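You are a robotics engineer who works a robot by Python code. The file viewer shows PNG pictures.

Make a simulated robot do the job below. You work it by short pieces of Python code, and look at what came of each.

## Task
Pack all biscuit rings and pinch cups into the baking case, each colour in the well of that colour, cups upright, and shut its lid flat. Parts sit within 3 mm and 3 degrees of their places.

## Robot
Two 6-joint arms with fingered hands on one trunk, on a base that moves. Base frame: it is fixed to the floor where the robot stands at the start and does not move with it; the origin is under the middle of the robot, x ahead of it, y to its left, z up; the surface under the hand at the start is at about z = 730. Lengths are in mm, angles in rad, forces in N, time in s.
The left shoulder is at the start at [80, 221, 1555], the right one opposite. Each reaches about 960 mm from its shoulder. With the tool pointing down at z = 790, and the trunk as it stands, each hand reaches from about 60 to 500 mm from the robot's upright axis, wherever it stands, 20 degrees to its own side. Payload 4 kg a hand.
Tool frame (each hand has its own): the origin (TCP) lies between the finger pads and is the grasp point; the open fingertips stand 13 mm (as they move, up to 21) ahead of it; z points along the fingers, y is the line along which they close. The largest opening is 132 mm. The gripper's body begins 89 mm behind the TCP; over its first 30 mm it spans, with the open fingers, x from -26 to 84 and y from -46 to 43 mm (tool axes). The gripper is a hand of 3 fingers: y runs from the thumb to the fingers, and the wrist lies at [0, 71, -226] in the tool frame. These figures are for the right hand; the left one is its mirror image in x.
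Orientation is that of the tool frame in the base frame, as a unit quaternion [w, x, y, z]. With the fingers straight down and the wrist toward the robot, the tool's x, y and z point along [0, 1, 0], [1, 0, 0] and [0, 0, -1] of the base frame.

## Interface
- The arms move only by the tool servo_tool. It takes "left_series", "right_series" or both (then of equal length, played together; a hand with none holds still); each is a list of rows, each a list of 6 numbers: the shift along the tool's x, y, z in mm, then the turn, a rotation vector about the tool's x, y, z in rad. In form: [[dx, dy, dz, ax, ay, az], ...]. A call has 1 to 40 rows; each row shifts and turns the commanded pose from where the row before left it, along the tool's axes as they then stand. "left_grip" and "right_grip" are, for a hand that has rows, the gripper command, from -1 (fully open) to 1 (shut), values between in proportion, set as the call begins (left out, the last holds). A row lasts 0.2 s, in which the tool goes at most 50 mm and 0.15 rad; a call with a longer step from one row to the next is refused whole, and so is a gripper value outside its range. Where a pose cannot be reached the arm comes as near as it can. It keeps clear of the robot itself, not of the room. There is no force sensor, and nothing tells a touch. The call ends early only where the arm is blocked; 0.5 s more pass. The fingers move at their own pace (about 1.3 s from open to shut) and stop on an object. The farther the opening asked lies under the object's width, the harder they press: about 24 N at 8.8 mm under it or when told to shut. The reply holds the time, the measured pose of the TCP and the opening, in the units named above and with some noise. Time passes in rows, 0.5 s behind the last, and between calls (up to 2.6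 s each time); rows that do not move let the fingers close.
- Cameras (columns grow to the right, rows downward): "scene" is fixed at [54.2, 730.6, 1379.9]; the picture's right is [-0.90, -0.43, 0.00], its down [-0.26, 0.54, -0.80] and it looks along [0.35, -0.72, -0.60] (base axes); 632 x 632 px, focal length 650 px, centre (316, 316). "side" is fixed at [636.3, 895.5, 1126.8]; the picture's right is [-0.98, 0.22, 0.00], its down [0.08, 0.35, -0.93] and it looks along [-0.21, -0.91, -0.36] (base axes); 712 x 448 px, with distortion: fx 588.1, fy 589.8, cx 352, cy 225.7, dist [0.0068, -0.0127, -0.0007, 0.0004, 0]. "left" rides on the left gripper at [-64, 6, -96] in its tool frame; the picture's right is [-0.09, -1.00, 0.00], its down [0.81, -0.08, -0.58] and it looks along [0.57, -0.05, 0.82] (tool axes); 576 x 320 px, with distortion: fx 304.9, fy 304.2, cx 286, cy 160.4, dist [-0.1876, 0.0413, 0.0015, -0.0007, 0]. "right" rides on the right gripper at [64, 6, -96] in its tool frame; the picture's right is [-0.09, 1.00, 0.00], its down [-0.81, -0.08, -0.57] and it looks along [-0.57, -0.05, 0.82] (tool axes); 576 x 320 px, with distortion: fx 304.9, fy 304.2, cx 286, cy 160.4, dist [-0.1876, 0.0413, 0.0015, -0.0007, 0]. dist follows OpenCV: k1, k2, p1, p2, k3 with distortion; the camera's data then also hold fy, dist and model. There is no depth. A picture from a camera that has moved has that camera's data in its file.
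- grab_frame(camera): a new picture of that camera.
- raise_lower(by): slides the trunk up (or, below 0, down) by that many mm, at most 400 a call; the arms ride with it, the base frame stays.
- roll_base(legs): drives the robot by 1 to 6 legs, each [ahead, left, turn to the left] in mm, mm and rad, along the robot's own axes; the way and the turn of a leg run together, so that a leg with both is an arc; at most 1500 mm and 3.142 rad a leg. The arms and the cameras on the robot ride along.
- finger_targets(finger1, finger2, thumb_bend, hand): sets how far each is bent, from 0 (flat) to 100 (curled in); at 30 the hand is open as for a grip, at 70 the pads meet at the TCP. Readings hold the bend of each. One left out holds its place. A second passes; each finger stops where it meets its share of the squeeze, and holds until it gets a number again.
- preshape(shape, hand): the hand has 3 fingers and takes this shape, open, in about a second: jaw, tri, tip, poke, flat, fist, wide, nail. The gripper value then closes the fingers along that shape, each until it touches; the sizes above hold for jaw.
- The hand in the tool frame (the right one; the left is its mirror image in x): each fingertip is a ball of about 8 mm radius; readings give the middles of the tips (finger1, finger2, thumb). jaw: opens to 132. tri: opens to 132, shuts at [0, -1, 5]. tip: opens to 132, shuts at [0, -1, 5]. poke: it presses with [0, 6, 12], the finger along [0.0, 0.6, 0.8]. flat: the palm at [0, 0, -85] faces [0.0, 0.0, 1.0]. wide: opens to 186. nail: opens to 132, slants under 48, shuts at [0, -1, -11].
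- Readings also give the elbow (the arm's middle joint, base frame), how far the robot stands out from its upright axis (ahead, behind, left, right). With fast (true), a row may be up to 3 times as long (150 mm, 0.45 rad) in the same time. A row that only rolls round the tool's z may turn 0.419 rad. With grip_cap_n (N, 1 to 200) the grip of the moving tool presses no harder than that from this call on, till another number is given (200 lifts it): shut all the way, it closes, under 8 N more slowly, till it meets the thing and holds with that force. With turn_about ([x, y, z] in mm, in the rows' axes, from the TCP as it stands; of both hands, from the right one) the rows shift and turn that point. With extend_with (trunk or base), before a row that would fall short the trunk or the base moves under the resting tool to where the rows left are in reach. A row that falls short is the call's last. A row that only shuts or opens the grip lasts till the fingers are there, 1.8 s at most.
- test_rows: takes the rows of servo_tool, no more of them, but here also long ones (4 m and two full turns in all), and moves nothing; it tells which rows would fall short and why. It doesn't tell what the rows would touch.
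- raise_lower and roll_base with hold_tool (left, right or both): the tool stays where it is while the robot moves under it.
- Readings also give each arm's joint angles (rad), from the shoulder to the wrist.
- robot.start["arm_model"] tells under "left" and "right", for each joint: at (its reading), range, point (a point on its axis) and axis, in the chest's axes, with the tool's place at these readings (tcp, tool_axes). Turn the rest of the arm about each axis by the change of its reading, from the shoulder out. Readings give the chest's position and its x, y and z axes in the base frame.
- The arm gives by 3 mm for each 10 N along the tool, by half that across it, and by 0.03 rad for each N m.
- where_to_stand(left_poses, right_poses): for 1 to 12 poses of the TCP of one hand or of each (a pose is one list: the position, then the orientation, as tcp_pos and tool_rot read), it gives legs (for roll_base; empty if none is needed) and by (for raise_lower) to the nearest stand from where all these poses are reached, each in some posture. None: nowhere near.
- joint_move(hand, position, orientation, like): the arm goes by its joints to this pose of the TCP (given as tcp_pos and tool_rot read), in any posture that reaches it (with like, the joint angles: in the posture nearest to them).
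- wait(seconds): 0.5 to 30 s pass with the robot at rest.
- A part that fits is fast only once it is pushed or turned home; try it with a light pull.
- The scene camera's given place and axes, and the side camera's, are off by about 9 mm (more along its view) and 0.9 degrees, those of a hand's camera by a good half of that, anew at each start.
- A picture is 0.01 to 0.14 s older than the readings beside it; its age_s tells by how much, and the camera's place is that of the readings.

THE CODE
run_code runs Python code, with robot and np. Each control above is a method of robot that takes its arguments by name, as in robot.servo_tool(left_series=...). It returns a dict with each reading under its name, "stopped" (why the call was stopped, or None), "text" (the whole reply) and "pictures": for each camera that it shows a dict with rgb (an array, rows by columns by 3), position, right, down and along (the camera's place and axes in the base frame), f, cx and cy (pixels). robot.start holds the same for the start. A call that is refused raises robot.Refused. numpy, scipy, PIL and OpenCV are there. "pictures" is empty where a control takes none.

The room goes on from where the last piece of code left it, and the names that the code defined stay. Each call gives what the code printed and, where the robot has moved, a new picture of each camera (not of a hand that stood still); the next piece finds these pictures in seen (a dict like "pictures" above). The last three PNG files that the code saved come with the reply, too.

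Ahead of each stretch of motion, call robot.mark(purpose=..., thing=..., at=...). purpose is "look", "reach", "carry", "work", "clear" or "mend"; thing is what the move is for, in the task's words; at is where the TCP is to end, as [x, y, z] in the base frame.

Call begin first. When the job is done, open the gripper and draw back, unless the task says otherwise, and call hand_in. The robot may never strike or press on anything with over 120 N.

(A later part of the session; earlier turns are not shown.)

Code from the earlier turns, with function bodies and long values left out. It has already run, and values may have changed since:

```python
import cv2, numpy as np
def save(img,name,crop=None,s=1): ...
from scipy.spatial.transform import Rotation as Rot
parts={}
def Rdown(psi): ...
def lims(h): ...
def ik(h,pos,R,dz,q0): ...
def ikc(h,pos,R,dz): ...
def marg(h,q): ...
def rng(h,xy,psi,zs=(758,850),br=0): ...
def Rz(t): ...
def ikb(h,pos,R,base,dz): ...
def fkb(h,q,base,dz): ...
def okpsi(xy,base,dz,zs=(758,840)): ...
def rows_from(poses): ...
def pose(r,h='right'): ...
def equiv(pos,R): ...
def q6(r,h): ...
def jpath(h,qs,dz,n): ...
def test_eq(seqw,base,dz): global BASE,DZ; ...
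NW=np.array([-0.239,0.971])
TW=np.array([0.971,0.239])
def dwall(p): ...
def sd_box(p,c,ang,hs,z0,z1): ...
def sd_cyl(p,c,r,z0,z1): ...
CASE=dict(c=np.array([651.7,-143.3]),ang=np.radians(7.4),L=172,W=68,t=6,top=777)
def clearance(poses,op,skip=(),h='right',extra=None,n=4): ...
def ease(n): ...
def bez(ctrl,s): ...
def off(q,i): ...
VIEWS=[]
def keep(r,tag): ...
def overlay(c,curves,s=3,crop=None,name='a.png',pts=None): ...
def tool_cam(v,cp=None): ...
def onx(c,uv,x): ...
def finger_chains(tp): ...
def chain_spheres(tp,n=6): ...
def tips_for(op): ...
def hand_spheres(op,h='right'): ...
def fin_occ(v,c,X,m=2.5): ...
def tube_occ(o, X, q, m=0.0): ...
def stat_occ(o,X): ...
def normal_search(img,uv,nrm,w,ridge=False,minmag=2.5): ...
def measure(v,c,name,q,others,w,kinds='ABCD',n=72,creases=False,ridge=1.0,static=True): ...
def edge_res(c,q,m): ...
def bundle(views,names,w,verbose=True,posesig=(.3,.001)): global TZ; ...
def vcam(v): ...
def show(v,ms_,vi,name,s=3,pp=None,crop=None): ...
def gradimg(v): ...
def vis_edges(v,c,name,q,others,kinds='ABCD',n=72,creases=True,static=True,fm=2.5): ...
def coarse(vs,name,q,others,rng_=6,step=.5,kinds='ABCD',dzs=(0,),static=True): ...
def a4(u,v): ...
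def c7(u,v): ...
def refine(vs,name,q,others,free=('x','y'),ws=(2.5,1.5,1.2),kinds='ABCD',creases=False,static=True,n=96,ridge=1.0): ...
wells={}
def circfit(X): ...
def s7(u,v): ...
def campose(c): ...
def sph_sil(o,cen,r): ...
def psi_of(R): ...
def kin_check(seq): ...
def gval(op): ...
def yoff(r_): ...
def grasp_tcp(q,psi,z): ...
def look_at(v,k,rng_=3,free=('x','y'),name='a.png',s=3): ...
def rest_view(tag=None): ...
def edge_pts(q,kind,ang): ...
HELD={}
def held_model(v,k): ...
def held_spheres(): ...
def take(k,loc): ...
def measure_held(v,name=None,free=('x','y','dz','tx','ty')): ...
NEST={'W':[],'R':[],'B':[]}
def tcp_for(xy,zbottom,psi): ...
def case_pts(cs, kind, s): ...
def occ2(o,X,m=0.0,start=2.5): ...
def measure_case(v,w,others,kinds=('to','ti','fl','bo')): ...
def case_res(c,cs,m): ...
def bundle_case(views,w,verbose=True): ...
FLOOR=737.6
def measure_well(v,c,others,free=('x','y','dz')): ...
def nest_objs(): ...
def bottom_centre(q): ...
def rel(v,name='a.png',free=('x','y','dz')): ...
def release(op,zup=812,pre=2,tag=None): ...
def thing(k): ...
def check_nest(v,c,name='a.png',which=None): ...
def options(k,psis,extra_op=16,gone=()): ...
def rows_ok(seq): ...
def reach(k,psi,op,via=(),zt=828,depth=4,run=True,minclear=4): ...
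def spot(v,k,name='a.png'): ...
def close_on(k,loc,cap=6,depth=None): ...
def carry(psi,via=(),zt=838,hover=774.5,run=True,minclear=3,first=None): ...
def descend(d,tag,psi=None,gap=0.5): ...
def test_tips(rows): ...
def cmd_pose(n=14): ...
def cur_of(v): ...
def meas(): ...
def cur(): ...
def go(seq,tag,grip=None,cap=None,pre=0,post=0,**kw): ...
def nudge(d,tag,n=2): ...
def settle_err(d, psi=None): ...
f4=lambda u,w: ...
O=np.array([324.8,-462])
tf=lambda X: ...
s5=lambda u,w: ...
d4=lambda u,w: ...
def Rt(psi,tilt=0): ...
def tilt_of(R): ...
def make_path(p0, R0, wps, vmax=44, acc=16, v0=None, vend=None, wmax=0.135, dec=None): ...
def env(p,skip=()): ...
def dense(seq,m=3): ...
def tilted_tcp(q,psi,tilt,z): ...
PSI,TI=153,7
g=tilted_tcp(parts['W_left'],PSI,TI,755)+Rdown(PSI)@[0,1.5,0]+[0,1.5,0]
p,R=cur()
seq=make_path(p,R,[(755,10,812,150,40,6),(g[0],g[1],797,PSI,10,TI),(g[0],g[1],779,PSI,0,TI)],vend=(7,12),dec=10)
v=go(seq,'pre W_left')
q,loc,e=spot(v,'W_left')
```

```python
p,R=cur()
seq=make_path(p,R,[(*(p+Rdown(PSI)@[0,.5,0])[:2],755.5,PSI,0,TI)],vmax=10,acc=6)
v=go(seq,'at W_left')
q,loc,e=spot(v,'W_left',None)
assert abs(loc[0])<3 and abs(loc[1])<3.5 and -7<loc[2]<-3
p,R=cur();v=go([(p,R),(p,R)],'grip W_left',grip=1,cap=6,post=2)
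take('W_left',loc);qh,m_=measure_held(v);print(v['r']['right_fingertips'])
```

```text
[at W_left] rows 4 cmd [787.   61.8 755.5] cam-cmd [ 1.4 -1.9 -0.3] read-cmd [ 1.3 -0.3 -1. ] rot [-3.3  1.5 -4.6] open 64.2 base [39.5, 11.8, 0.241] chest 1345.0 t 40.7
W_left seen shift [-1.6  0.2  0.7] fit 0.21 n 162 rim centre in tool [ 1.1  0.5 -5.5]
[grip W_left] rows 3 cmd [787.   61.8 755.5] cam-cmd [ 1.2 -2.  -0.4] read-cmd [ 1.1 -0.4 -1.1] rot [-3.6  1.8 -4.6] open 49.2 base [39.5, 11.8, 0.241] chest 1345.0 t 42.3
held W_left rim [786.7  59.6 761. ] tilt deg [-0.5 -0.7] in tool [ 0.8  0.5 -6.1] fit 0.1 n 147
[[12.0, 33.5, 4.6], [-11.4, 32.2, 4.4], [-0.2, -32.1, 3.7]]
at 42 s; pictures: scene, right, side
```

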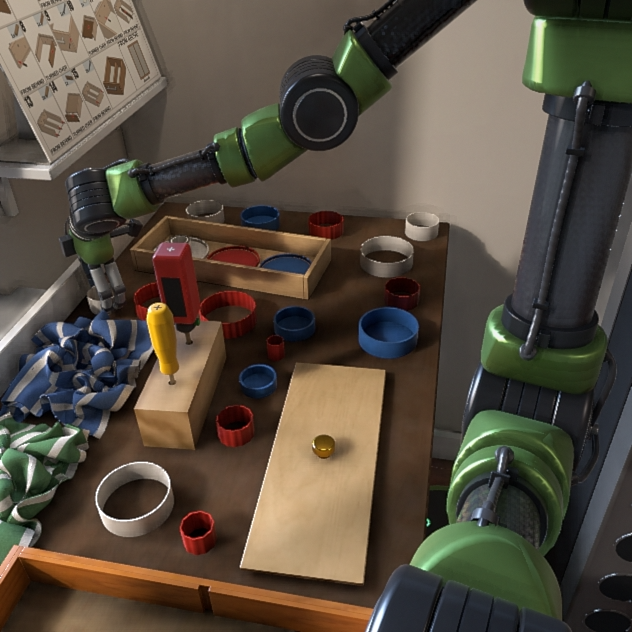

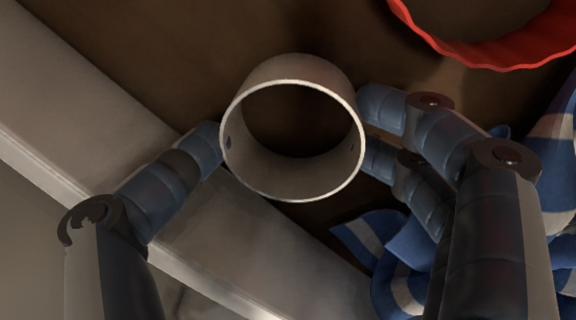

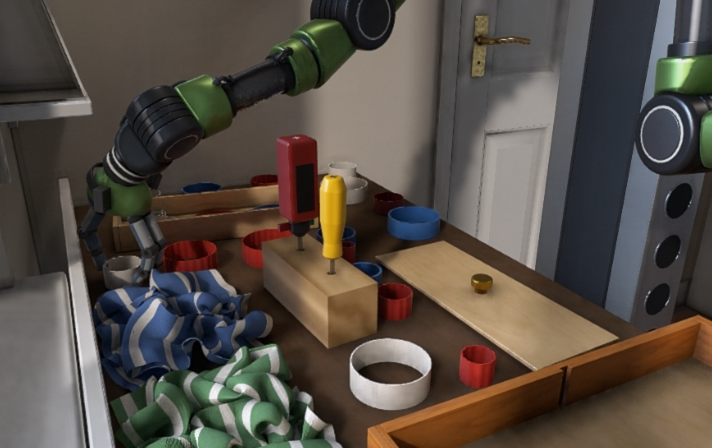

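```python
EOFF={'W':np.array([-.55,2.0,0]),'R':np.array([-.5,1.5,0]),'B':np.array([-.5,1.0,0])}
def tcp_for(c,zbottom,psi,tilt=0):
    w=wells[c];return np.r_[w['x'],w['y'],zbottom+HELD['h']]-Rt(psi,tilt)@HELD['loc']+EOFF[c]
def held_spheres(tilt=0):
    q=HELD['q'];l=HELD['loc'];t=np.linspace(0,2*np.pi,24,endpoint=False);Rx=Rot.from_rotvec([-np.radians(tilt),0,0]).as_matrix()
    return np.vstack([np.c_[l+np.c_[(q['r']-2)*np.cos(t),(q['r']-2)*np.sin(t),np.full(24,dz)]@Rx.T,np.full(24,2)] for dz in(2,HELD['h']-2)])
def carry(psi,via=(),zt=836,hover=774.5,run=True,minclear=3,first=None,tilt=0,skip=()):
    k=HELD['k'];g=tcp_for(k[0],hover,psi,tilt);p,R=cur()
    wps=(first or [(*p[:2],zt,psi_of(R),35,tilt)])+list(via)+[(*g[:2],zt,psi,24,tilt),(*g,psi,0,tilt)]
    seq=make_path(p,R,wps,v0=(14,8),vend=(7,12),dec=11);op=VIEWS[-1]['r']['right_opening']
    cl=clearance(dense(seq[2:]),op,extra=held_spheres(tilt),skip=skip);print(len(seq),kin_check(seq),cl);rows_ok(seq)
    if not run: return seq
    if cl[0][1][0]<minclear: raise RuntimeError('too close')
    robot.mark(purpose='carry',thing=thing(k),at=tcp_for(k[0],FLOOR,psi,tilt).round().tolist())
    return go(seq,'hover '+k)
p,R=cur()
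v=carry(142,first=[(p[0]-2,p[1],797,PSI,16,TI)],via=[(755,5,824,150,30,TI)],zt=828,tilt=TI)
d,qh,qw=rel(v);settle_err(d)
```

```text
12 joint margin 0.50, max joint step 0.24, min elbow bend 0.53 [('cloth', (9.3, 0)), ('shelf', (15.1, 0)), ('rail', (15.8, 0)), ('case', (21.8, 27))]
[hover W_left] rows 11 cmd [ 761.2 -127.2  798.6] cam-cmd [ 0.8 -0.7  1.8] read-cmd [ 0.2 -0.3  0.8] rot [-5.7 -1.8  0.5] open 49.2 base [39.4, 11.8, 0.241] chest 1345.0 t 45.0
held W_left rim [ 760.6 -127.8  806.2] tilt deg [-0.7 -0.9] in tool [ 0.8  0.4 -5.9] fit 0.11 n 143
well W seen shift [-0.1  2.   0.8] fit 0.1 n 101
to go [ -0.9   1.1 -37.7]
  needed offset of the command [-1.4  3.1 -0.9]
at 45 s; pictures: scene, right, side, a.png
```

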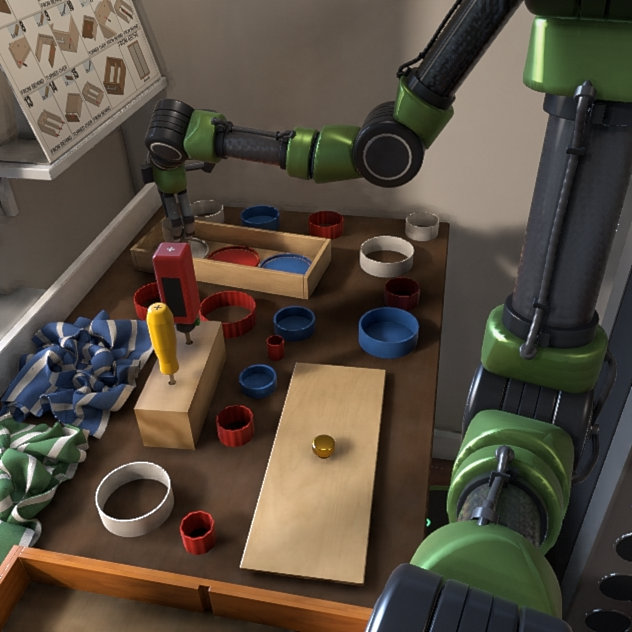

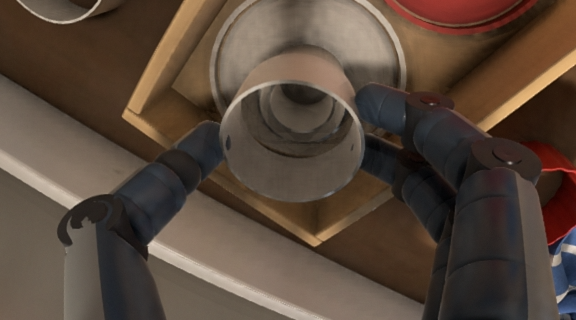

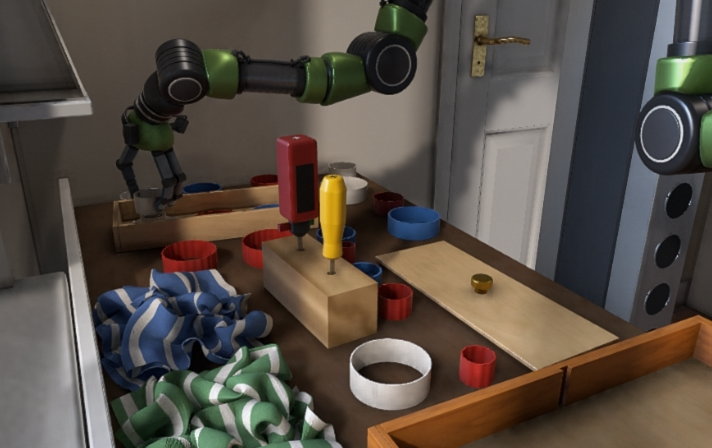

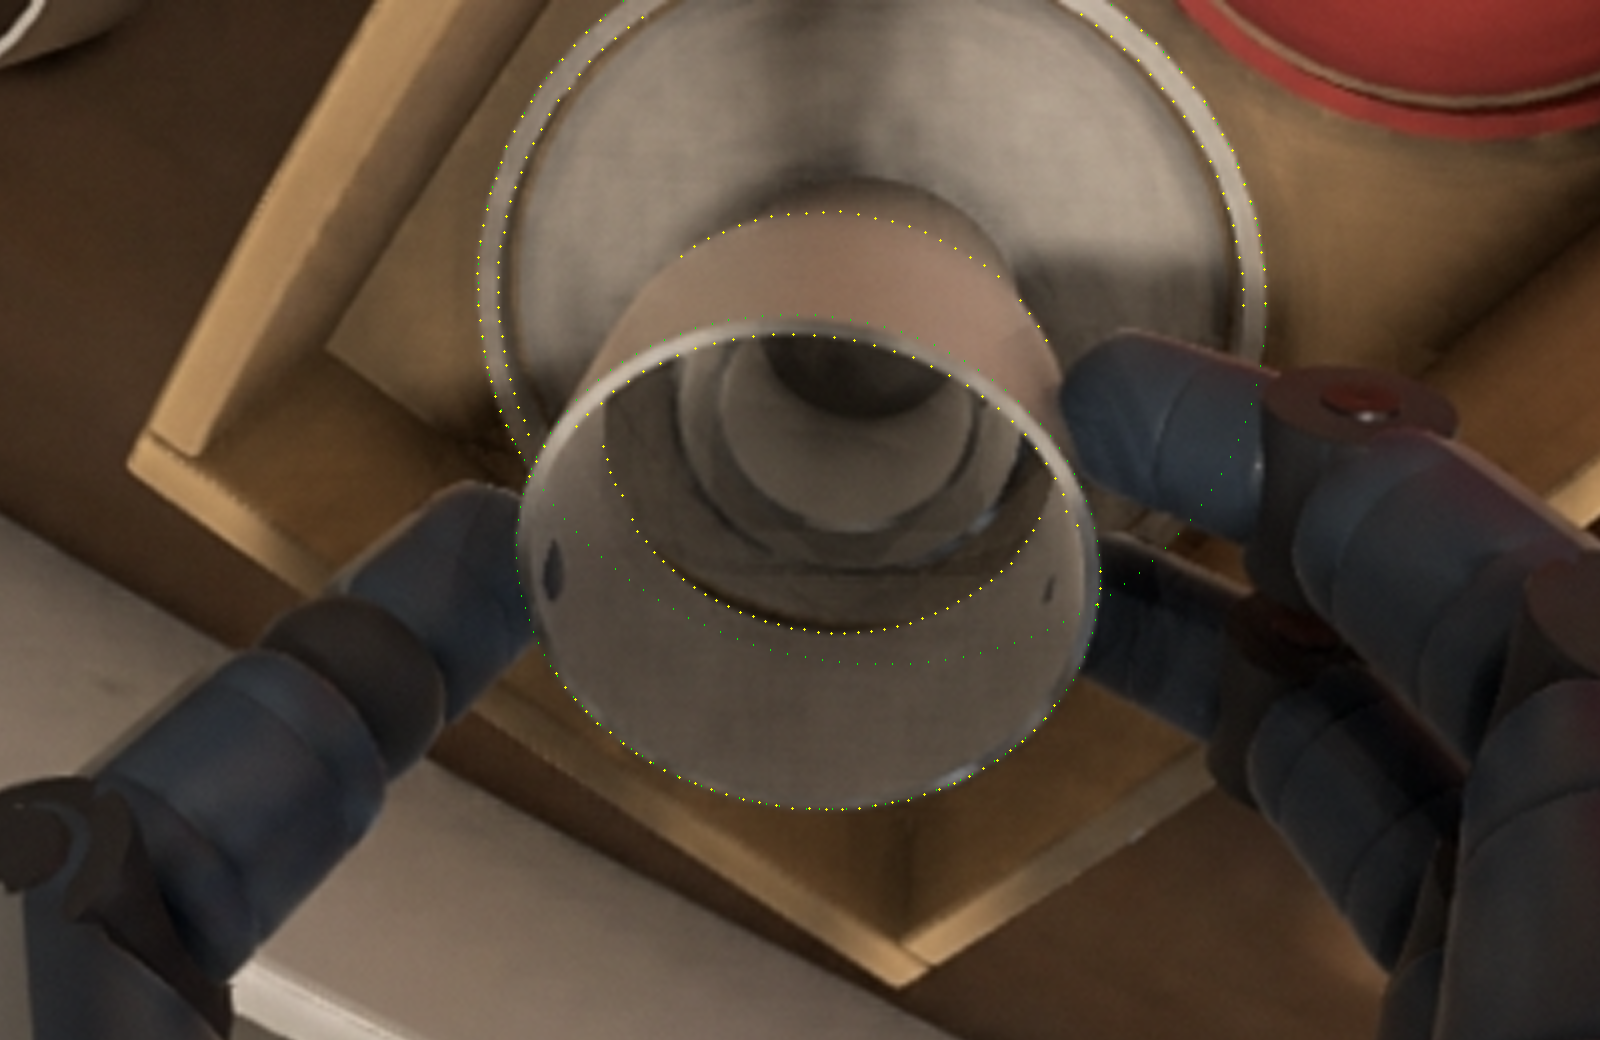

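```python
def descend(d,tag,gain=.6,gap=0.3):
    p,R=cur();ps=psi_of(R);ti=tilt_of(R);d=np.array(d,float)*[gain,gain,1]+[0,0,gap]
    lat=np.hypot(d[0],d[1]);wps=[(p[0]+d[0],p[1]+d[1],p[2]-min(3,-d[2]/3),ps,2,ti)] if lat>.3 else []
    seq=make_path(p,R,wps+[(*(p+d),ps,0,ti)],vmax=11,acc=6,v0=(4,lat+1),vend=(4,4))
    return go(seq,tag)
def release(op,zup=808,pre=2,tag=None):
    p,R=cur();k=HELD['k'];c=k[0];w=wells[c]
    q=dict(HELD['q'],x=w['x'],y=w['y'],zb=FLOOR+HELD.get('up',0),z=FLOOR+HELD.get('up',0)+HELD['h'],name=k)
    if 'zi' in q: q['zi']=q['zb']+3.5
    NEST[c].append(q);HELD.clear();ti=tilt_of(R)
    seq=make_path(p,R,[(p[0],p[1],p[2]+22,psi_of(R),0,ti),(p[0],p[1],zup,psi_of(R),0,0)],v0=(8,8))
    robot.mark(purpose='clear',thing=thing(k),at=seq[-1][0].round().tolist())
    return go(seq,tag or 'left '+k,grip=gval(op),pre=pre)
v=descend(d,'down W_left')
d,qh,qw=rel(v);settle_err(d)
```

```text
[down W_left] rows 6 cmd [ 760.6 -126.6  761.3] cam-cmd [-0.4 -1.2  0.7] read-cmd [-0.6  0.5  0.1] rot [-6.1 -1.5  0.9] open 49.2 base [39.5, 11.8, 0.241] chest 1345.0 t 46.7
held W_left rim [ 758.8 -127.6  767.7] tilt deg [-0.6 -0.8] in tool [ 0.8  0.4 -5.8] fit 0.13 n 121
well W seen shift [-1.   1.2 -0.3] fit 0.14 n 162
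to go [-0.   0.1 -0.3]
  needed offset of the command [-1.   2.7 -1. ]
at 47 s; pictures: scene, right, side, a.png
```

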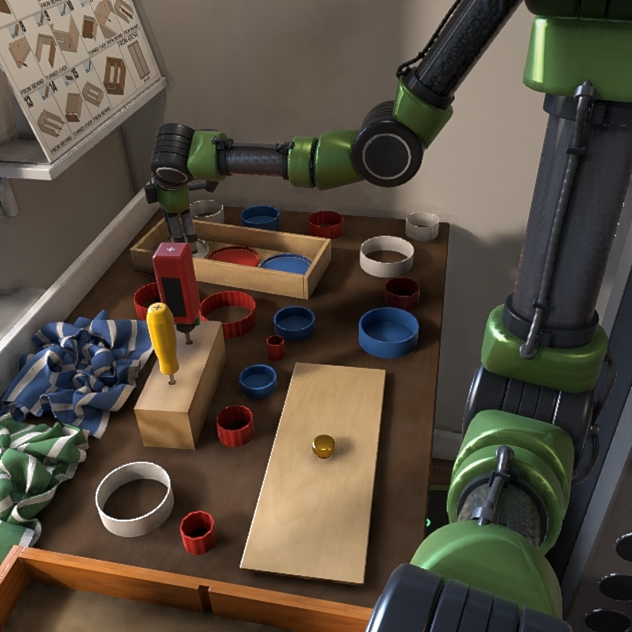

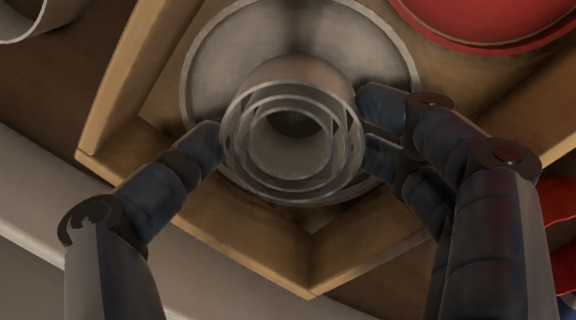

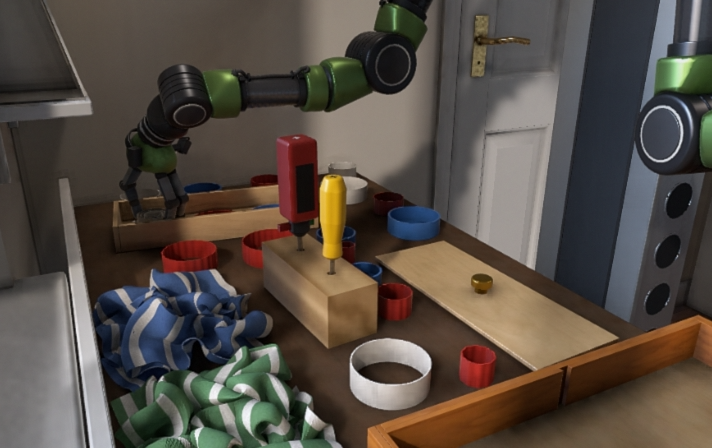

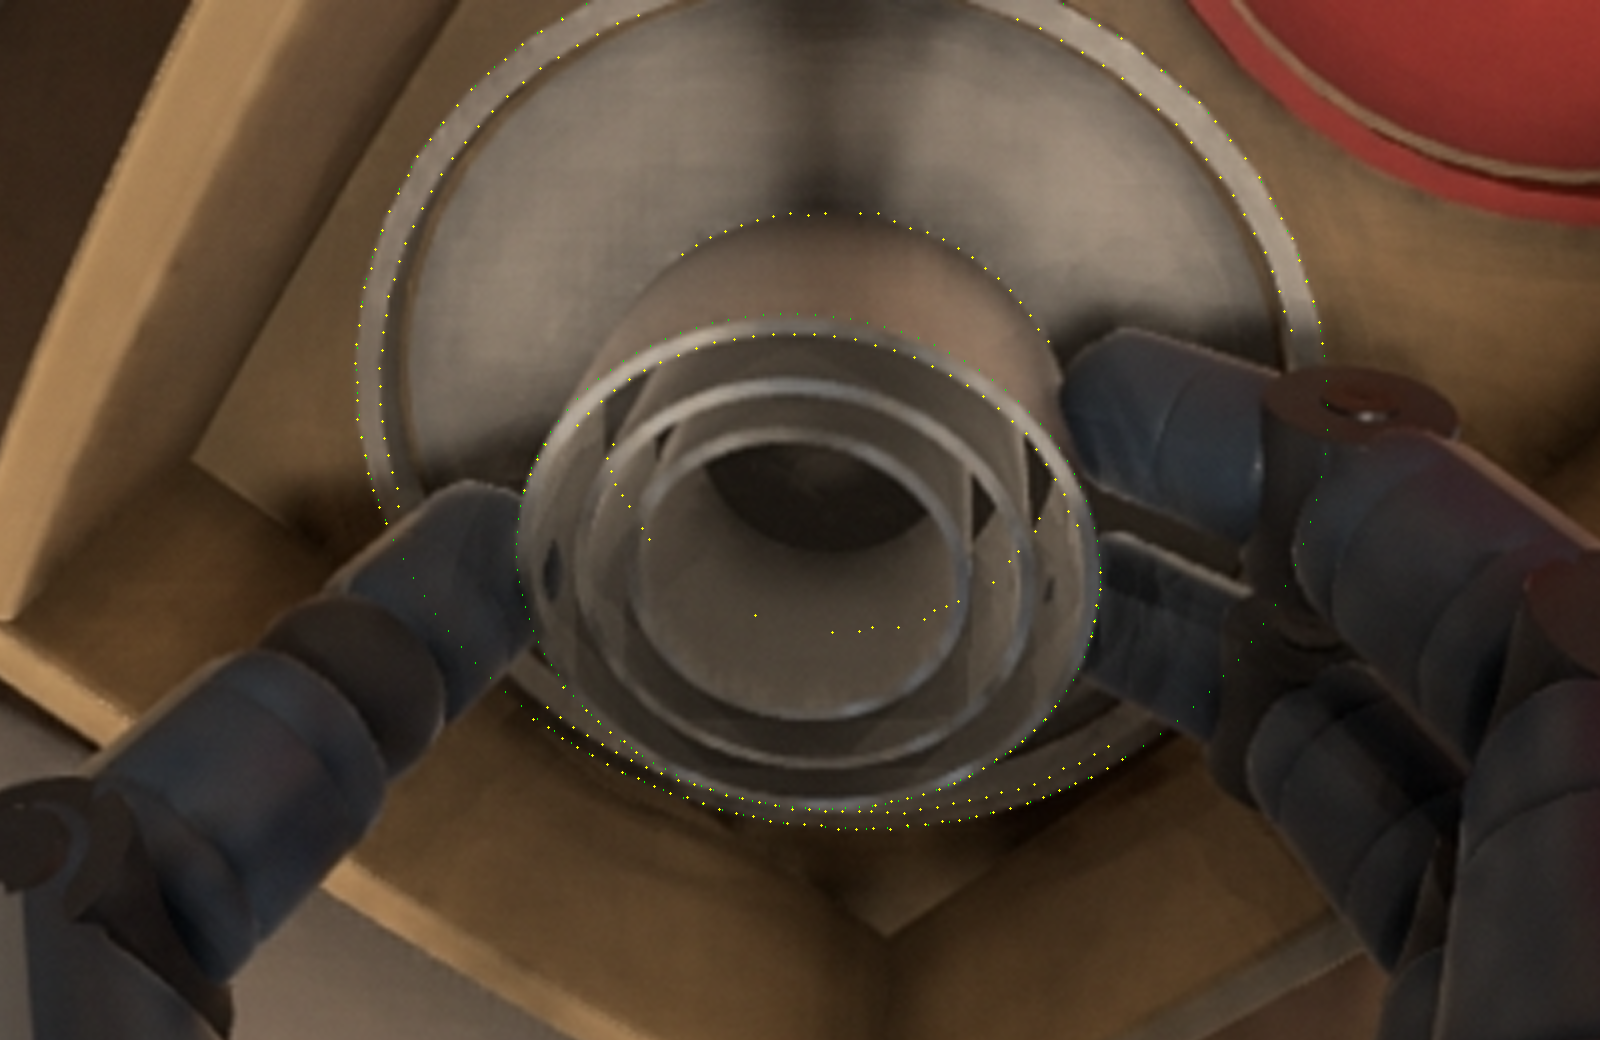

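```python
v=release(66)
check_nest(v,'W',name='b.png')
assert max(np.hypot(q['x']-wells['W']['x'],q['y']-wells['W']['y']) for q in NEST['W'])<1.6
def reach(k,psi,op,via=(),zt=826,depth=4,run=True,minclear=4,off=(0,0,0)):
    q=parts[k];g=grasp_tcp(q,psi,q['z']-depth)+off;p,R=cur();zt=max(zt,p[2])
    wps=([(p[0],p[1],zt,psi_of(R),12)] if zt-p[2]>25 else [])+list(via)+[(g[0],g[1],zt,psi,32),(*g,psi)]
    seq=make_path(p,R,wps,vend=(11,14),dec=12);cl=clearance(dense(seq),op,skip=[k]);print(len(seq),kin_check(seq),cl)
    rows_ok(seq)
    if not run: return seq
    if cl[0][1][0]<minclear: raise RuntimeError('too close')
    robot.mark(purpose='reach',thing=thing(k),at=g.round().tolist())
    return go(seq,'at '+k,grip=None if abs(VIEWS[-1]['r']['right_opening']-op)<3.5 else gval(op))
v=reach('W_farright',72,81,via=[(520,-300,822,100,60)])
q,loc,e=spot(v,'W_farright')
```

```text
[left W_left] rows 7 cmd [ 760.6 -126.6  808. ] cam-cmd [-0.2 -0.9 -0.1] read-cmd [0.6 0.5 1.8] rot [-1.4 -1.4  1.2] open 67.0 base [39.5, 11.8, 0.243] chest 1345.0 t 49.3
well W seen shift [-0.7  0.3 -0.3] fit 0.13 n 215
  W_tiny off centre [-0.4 -0.9] fit 0.22 | z free: off [-0.4 -0.9  0.1] 0.22
  W_farsmall off centre [0.  0.1] fit 0.25 | z free: off [-0.1 -0.   0.4] 0.26
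  W_left off centre [-0.3  0.4] fit 0.23 | z free: off [-0.3  0.4  0.1] 0.23
17 joint margin 0.33, max joint step 0.13, min elbow bend 1.24 [('table', (10.8, 48)), ('wall', (16.7, 42)), ('case', (20.0, 0)), ('W_big2', (24.4, 48))]
[at W_farright] rows 16 cmd [ 363.6 -399.4  756. ] cam-cmd [-0.2 -3.   0.3] read-cmd [ 1.  -2.1 -0.1] rot [-3.5  3.2 -3.4] open 81.4 base [39.5, 11.8, 0.243] chest 1344.9 t 53.7
W_farright seen shift [ 0.9 -0.5  0.8] fit 0.19 n 165 rim centre in tool [ 0.1  2.9 -4.5]
at 54 s; pictures: scene, right, side, b.png, a.png
```

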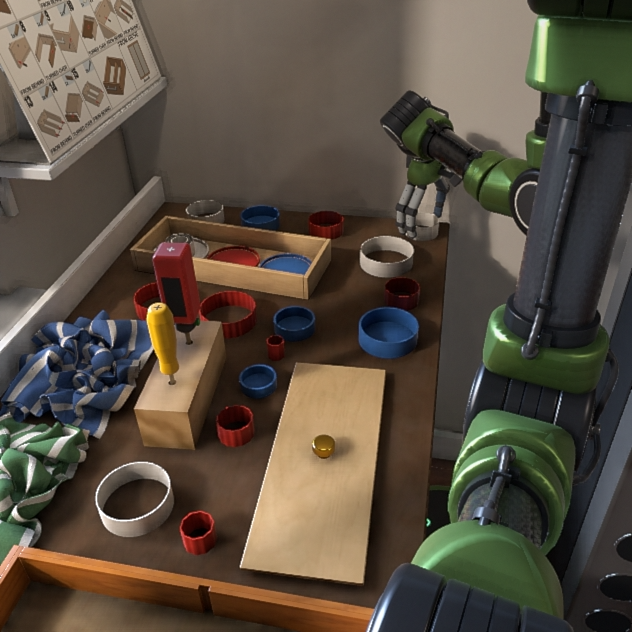

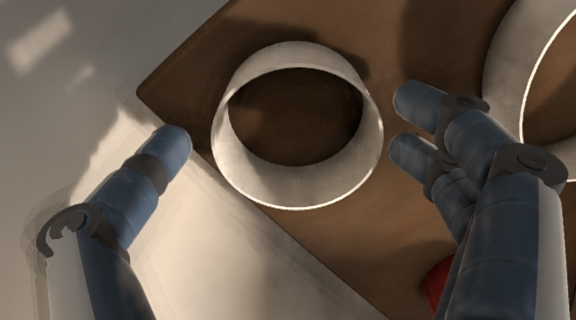

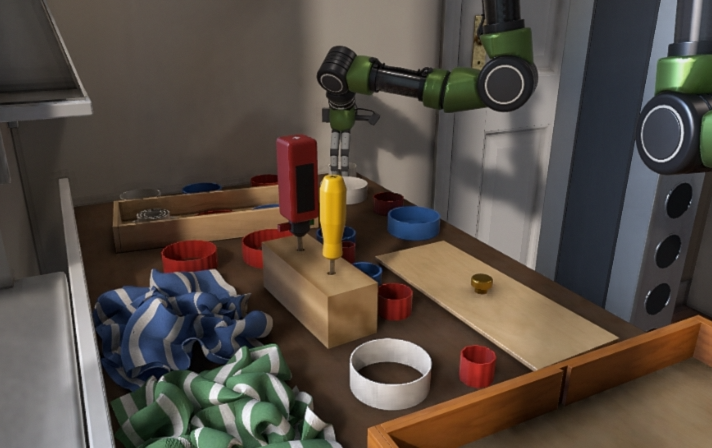

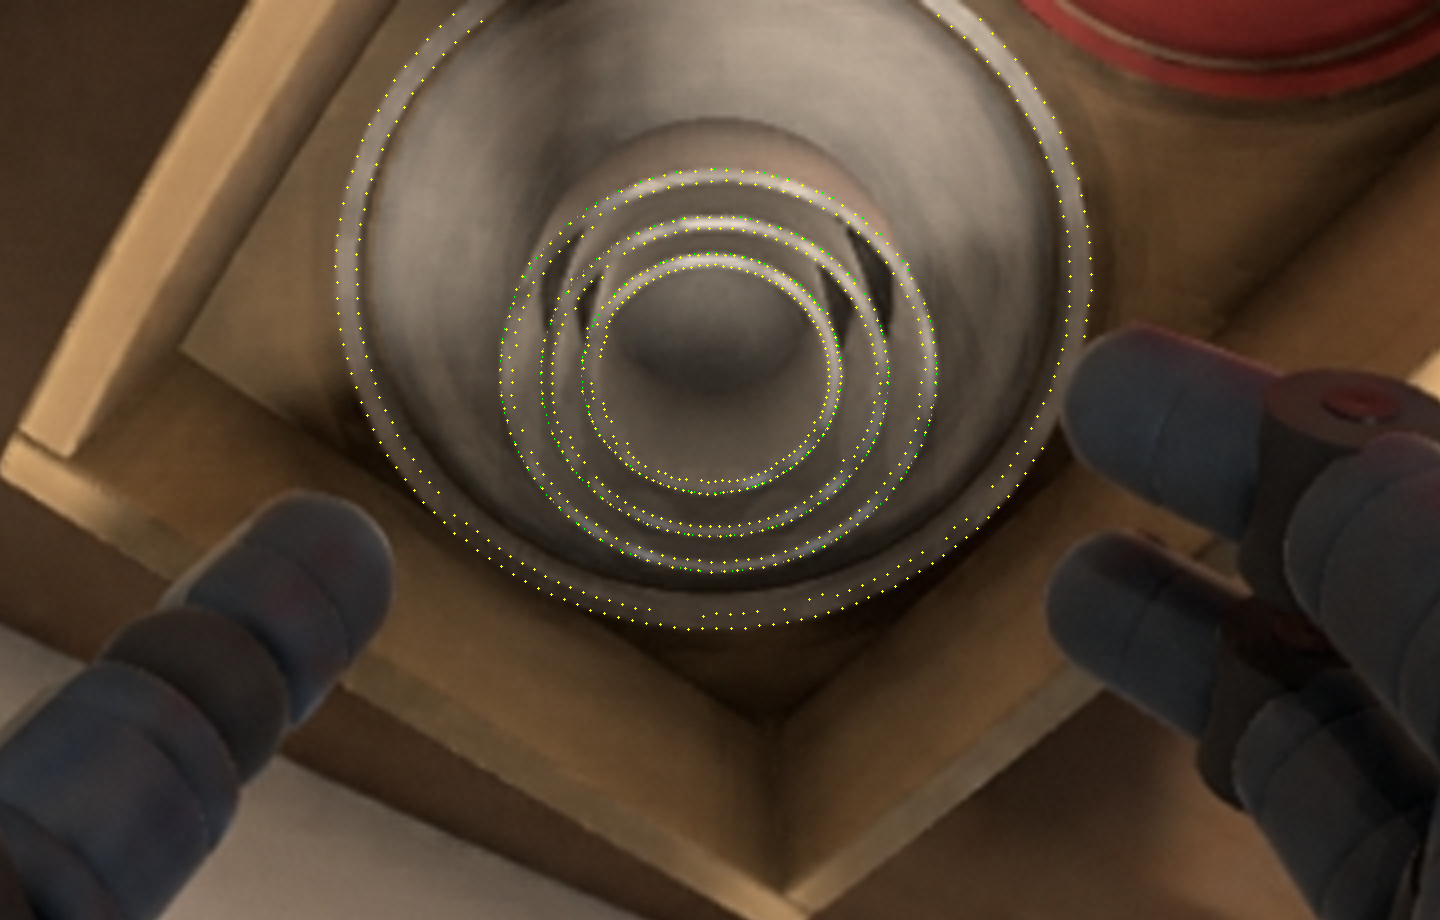

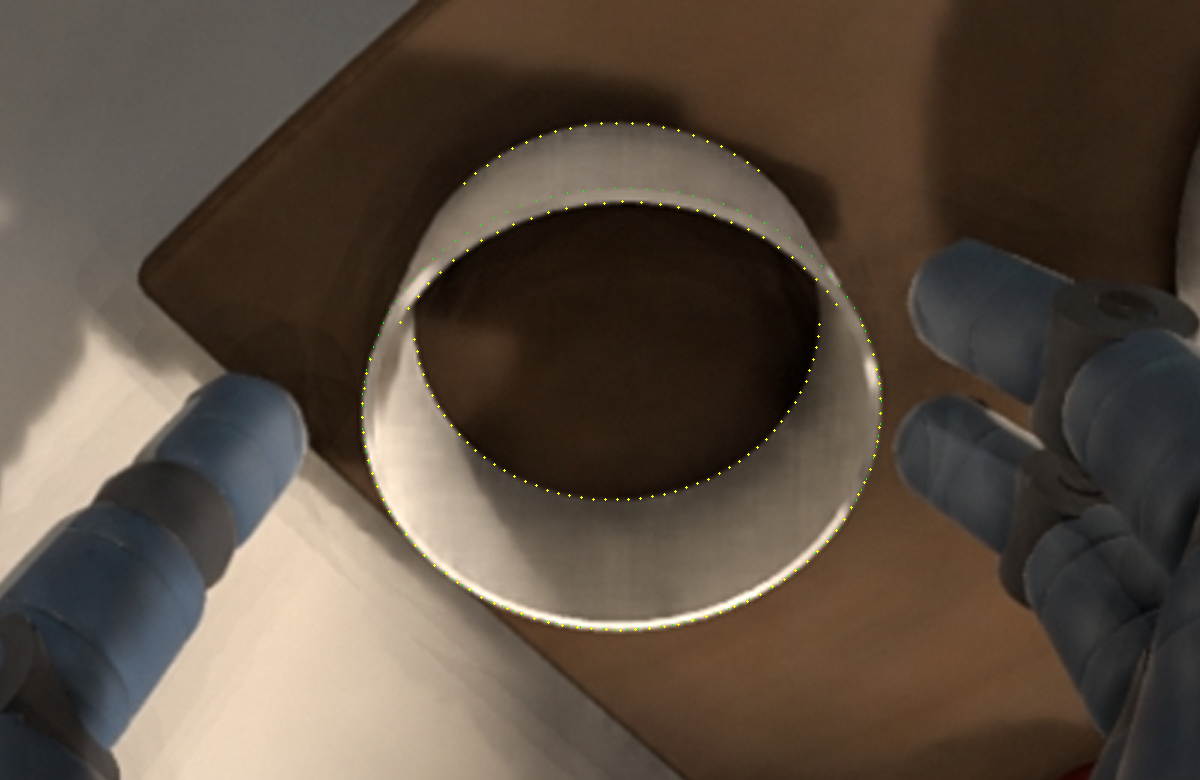

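```python
EOFF['W']=np.array([-.7,2.2,-.3])
def put(psi,**kw):
    k=HELD['k'];v=carry(psi,**kw)
    d,qh,qw=rel(v,'b.png');settle_err(d)
    if np.hypot(d[0],d[1])>3.8 or max(abs(qh['tx']),abs(qh['ty']))>np.radians(2.5) or not -41<d[2]<-32: raise RuntimeError('look first')
    v=descend(d,'down '+k)
    d,qh,qw=rel(v);settle_err(d);return v,d
v=close_on('W_farright',loc)
v,d=put(142,via=[(520,-300,836,108,60)])
```

```text
[grip W_farright] rows 4 cmd [ 364.3 -397.2  756. ] cam-cmd [-0.4 -2.4 -0.2] read-cmd [ 0.9 -0.8  0.2] rot [-2.6  3.2 -4.4] open 60.4 base [39.5, 11.8, 0.241] chest 1344.9 t 55.0
held W_farright rim [ 364.2 -399.   760.2] tilt deg [-0.2 -0.3] in tool [-0.   0.6 -4.5] fit 0.09 n 142
 tips [[12.1, 37.8, 4.7], [-11.6, 38.0, 5.1], [0.5, -38.3, 3.9]]
19 joint margin 0.33, max joint step 0.12, min elbow bend 1.22 [('wall', (19.2, 0)), ('case', (20.6, 48)), ('table', (33.3, 0)), ('shelf', (43.6, 39))]
[hover W_farright] rows 18 cmd [ 760.  -127.3  799.8] cam-cmd [ 0.1 -0.6  0.3] read-cmd [-0.8  0.2 -0.3] rot [-3.6  0.  -2.7] open 59.4 base [39.5, 11.8, 0.243] chest 1345.2 t 59.2
held W_farright rim [ 759.1 -127.1  804.8] tilt deg [ 0.3 -0.5] in tool [-0.   1.3 -4.6] fit 0.13 n 143
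well W seen shift [-0.2  1.5  0.5] fit 0.11 n 115
to go [  0.7  -0.7 -36.6]
  needed offset of the command [-0.6  2.   0.2]
[down W_farright] rows 6 cmd [ 760.4 -127.7  763.5] cam-cmd [-0.2 -2.6 -0.8] read-cmd [ 1.  -1.5  0.6] rot [-3.2  0.8 -2.6] open 59.4 base [39.5, 11.8, 0.241] chest 1345.2 t 61.2
held W_farright rim [ 759.3 -129.5  767.2] tilt deg [ 0.5 -0.3] in tool [-0.1  1.3 -4.5] fit 0.16 n 106
well W seen shift [-0.7  0.7 -0.7] fit 0.12 n 123
to go [ 0.1  0.8 -0.2]
  needed offset of the command [-0.7  3.   0.2]
at 61 s; pictures: scene, right, side, b.png, a.png
```

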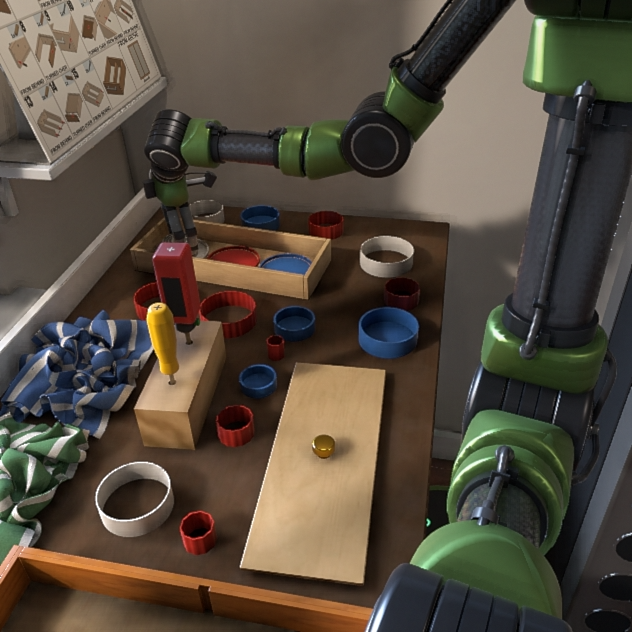

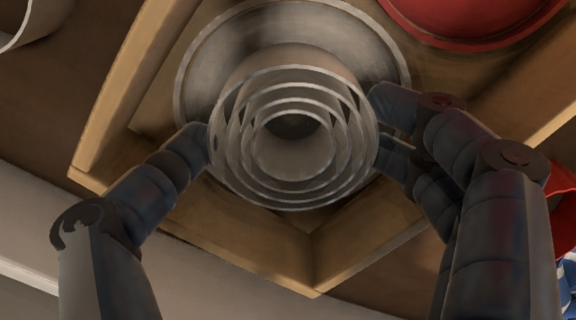

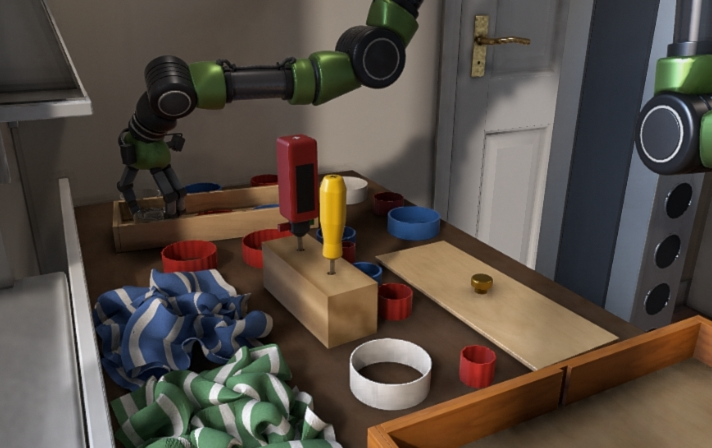

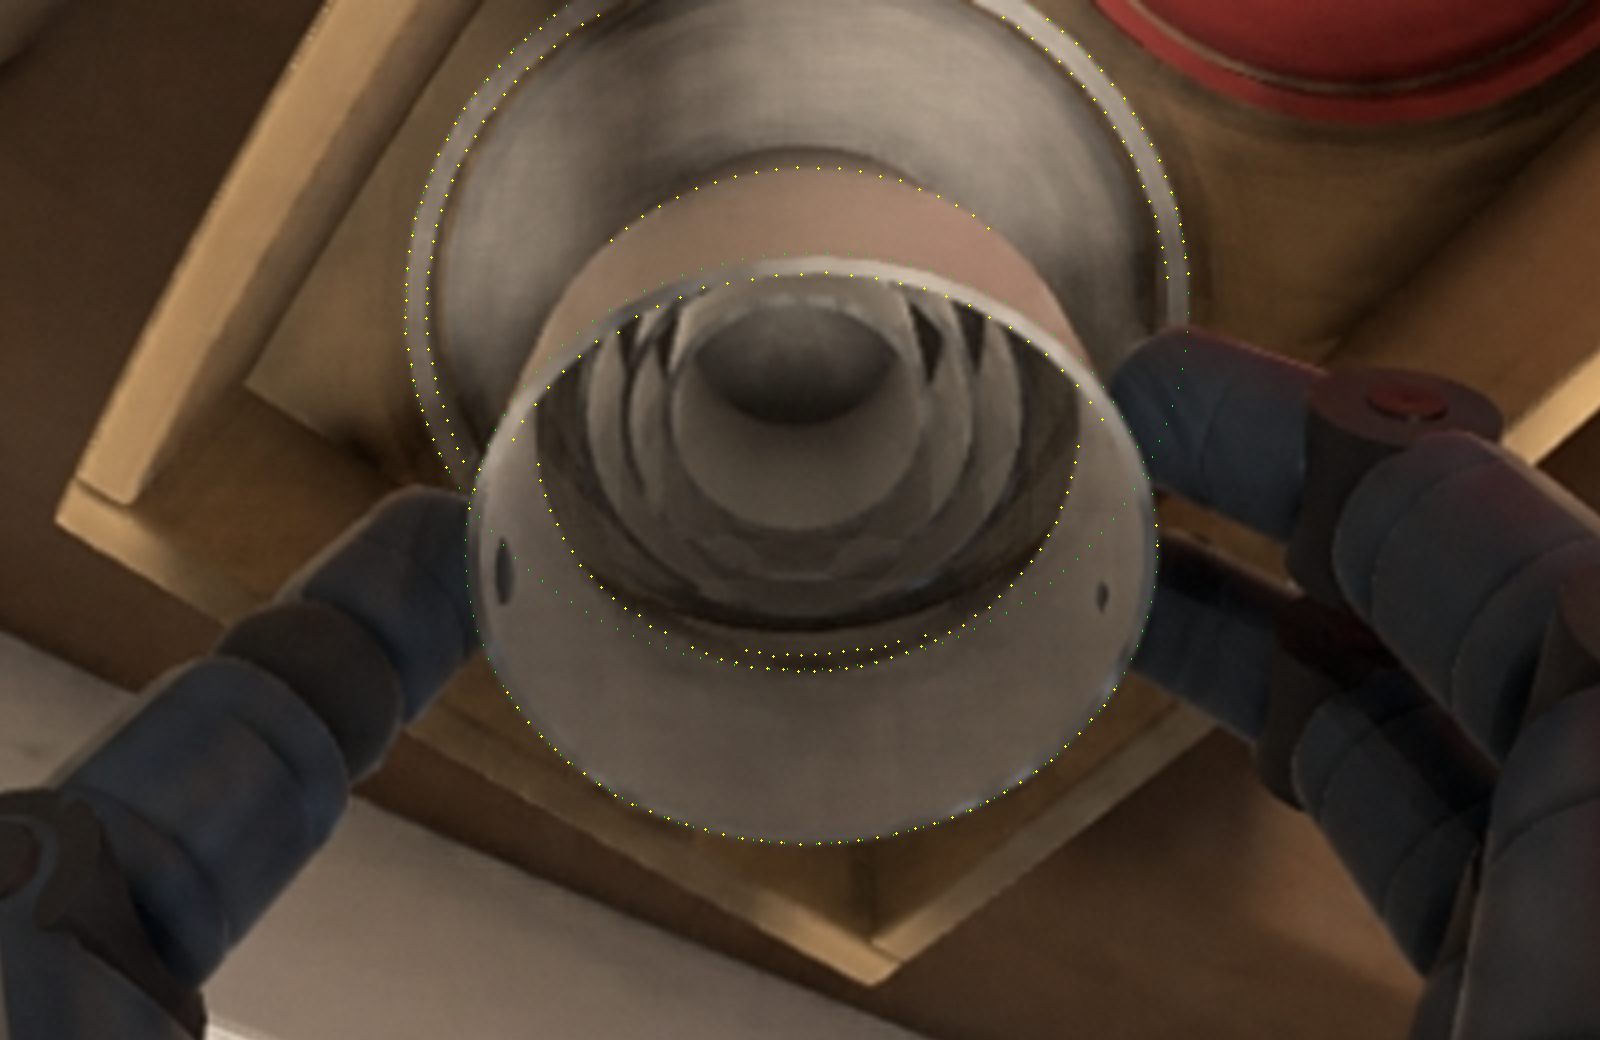

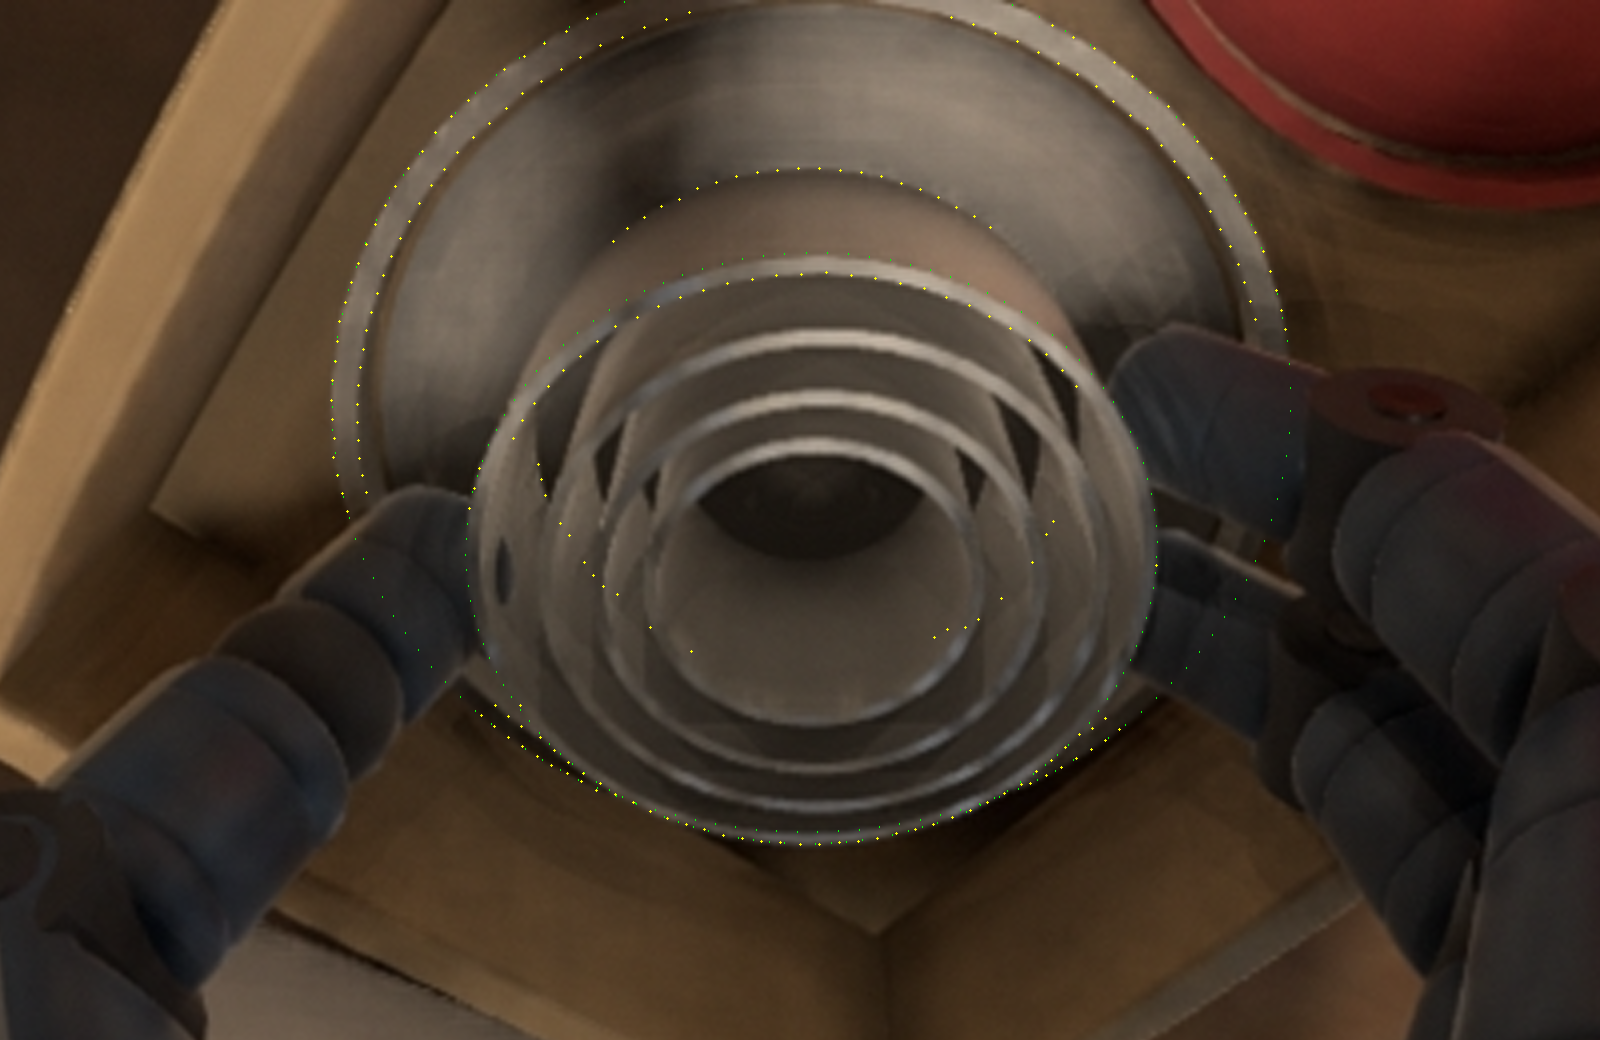

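```python
def true_pose(c):
    p,R=cur();return p-EOFF[c],R
def rel_clear(op): return clearance([true_pose(HELD['k'][0])],op,n=2)
print(rel_clear(77))
v=release(77)
check_nest(v,'W',name='b.png',which=[2,3])
assert max(np.hypot(q['x']-wells['W']['x'],q['y']-wells['W']['y']) for q in NEST['W'])<1.6
v=reach('W_farleft',146,90,zt=822,off=(0,1.5,0))
q,loc,e=spot(v,'W_farleft')
```

```text
[('case', (4.6, 0)), ('table', (18.6, 0))]
[left W_farright] rows 6 cmd [ 760.4 -127.7  808. ] cam-cmd [-0.6 -1.7 -0.2] read-cmd [ 0.5  0.4 -0.4] rot [-5.2  0.2 -3. ] open 78.5 base [39.5, 11.8, 0.243] chest 1345.2 t 63.7
well W seen shift [-1.7  0.4  0.9] fit 0.12 n 231
  W_left off centre [-0.3  0.5] fit 0.25 | z free: off [-0.4  0.5  0.1] 0.23
  W_farright off centre [ 0.1 -0.7] fit 0.31 | z free: off [-0.1 -1.   0.7] 0.26
9 joint margin 0.48, max joint step 0.10, min elbow bend 0.90 [('table', (10.8, 24)), ('case', (18.9, 0)), ('B_far', (35.1, 24)), ('wall', (38.6, 18))]
[at W_farleft] rows 8 cmd [ 799.  -269.7  756. ] cam-cmd [ 0.4 -0.8  1.1] read-cmd [-0.5  1.4  1. ] rot [2.5 3.6 2.4] open 92.0 base [39.4, 11.8, 0.241] chest 1345.2 t 65.7
W_farleft seen shift [-1.5  0.3 -0.9] fit 0.14 n 163 rim centre in tool [ 1.7  1.6 -2. ]
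at 66 s; pictures: scene, right, side, b.png, a.png
```

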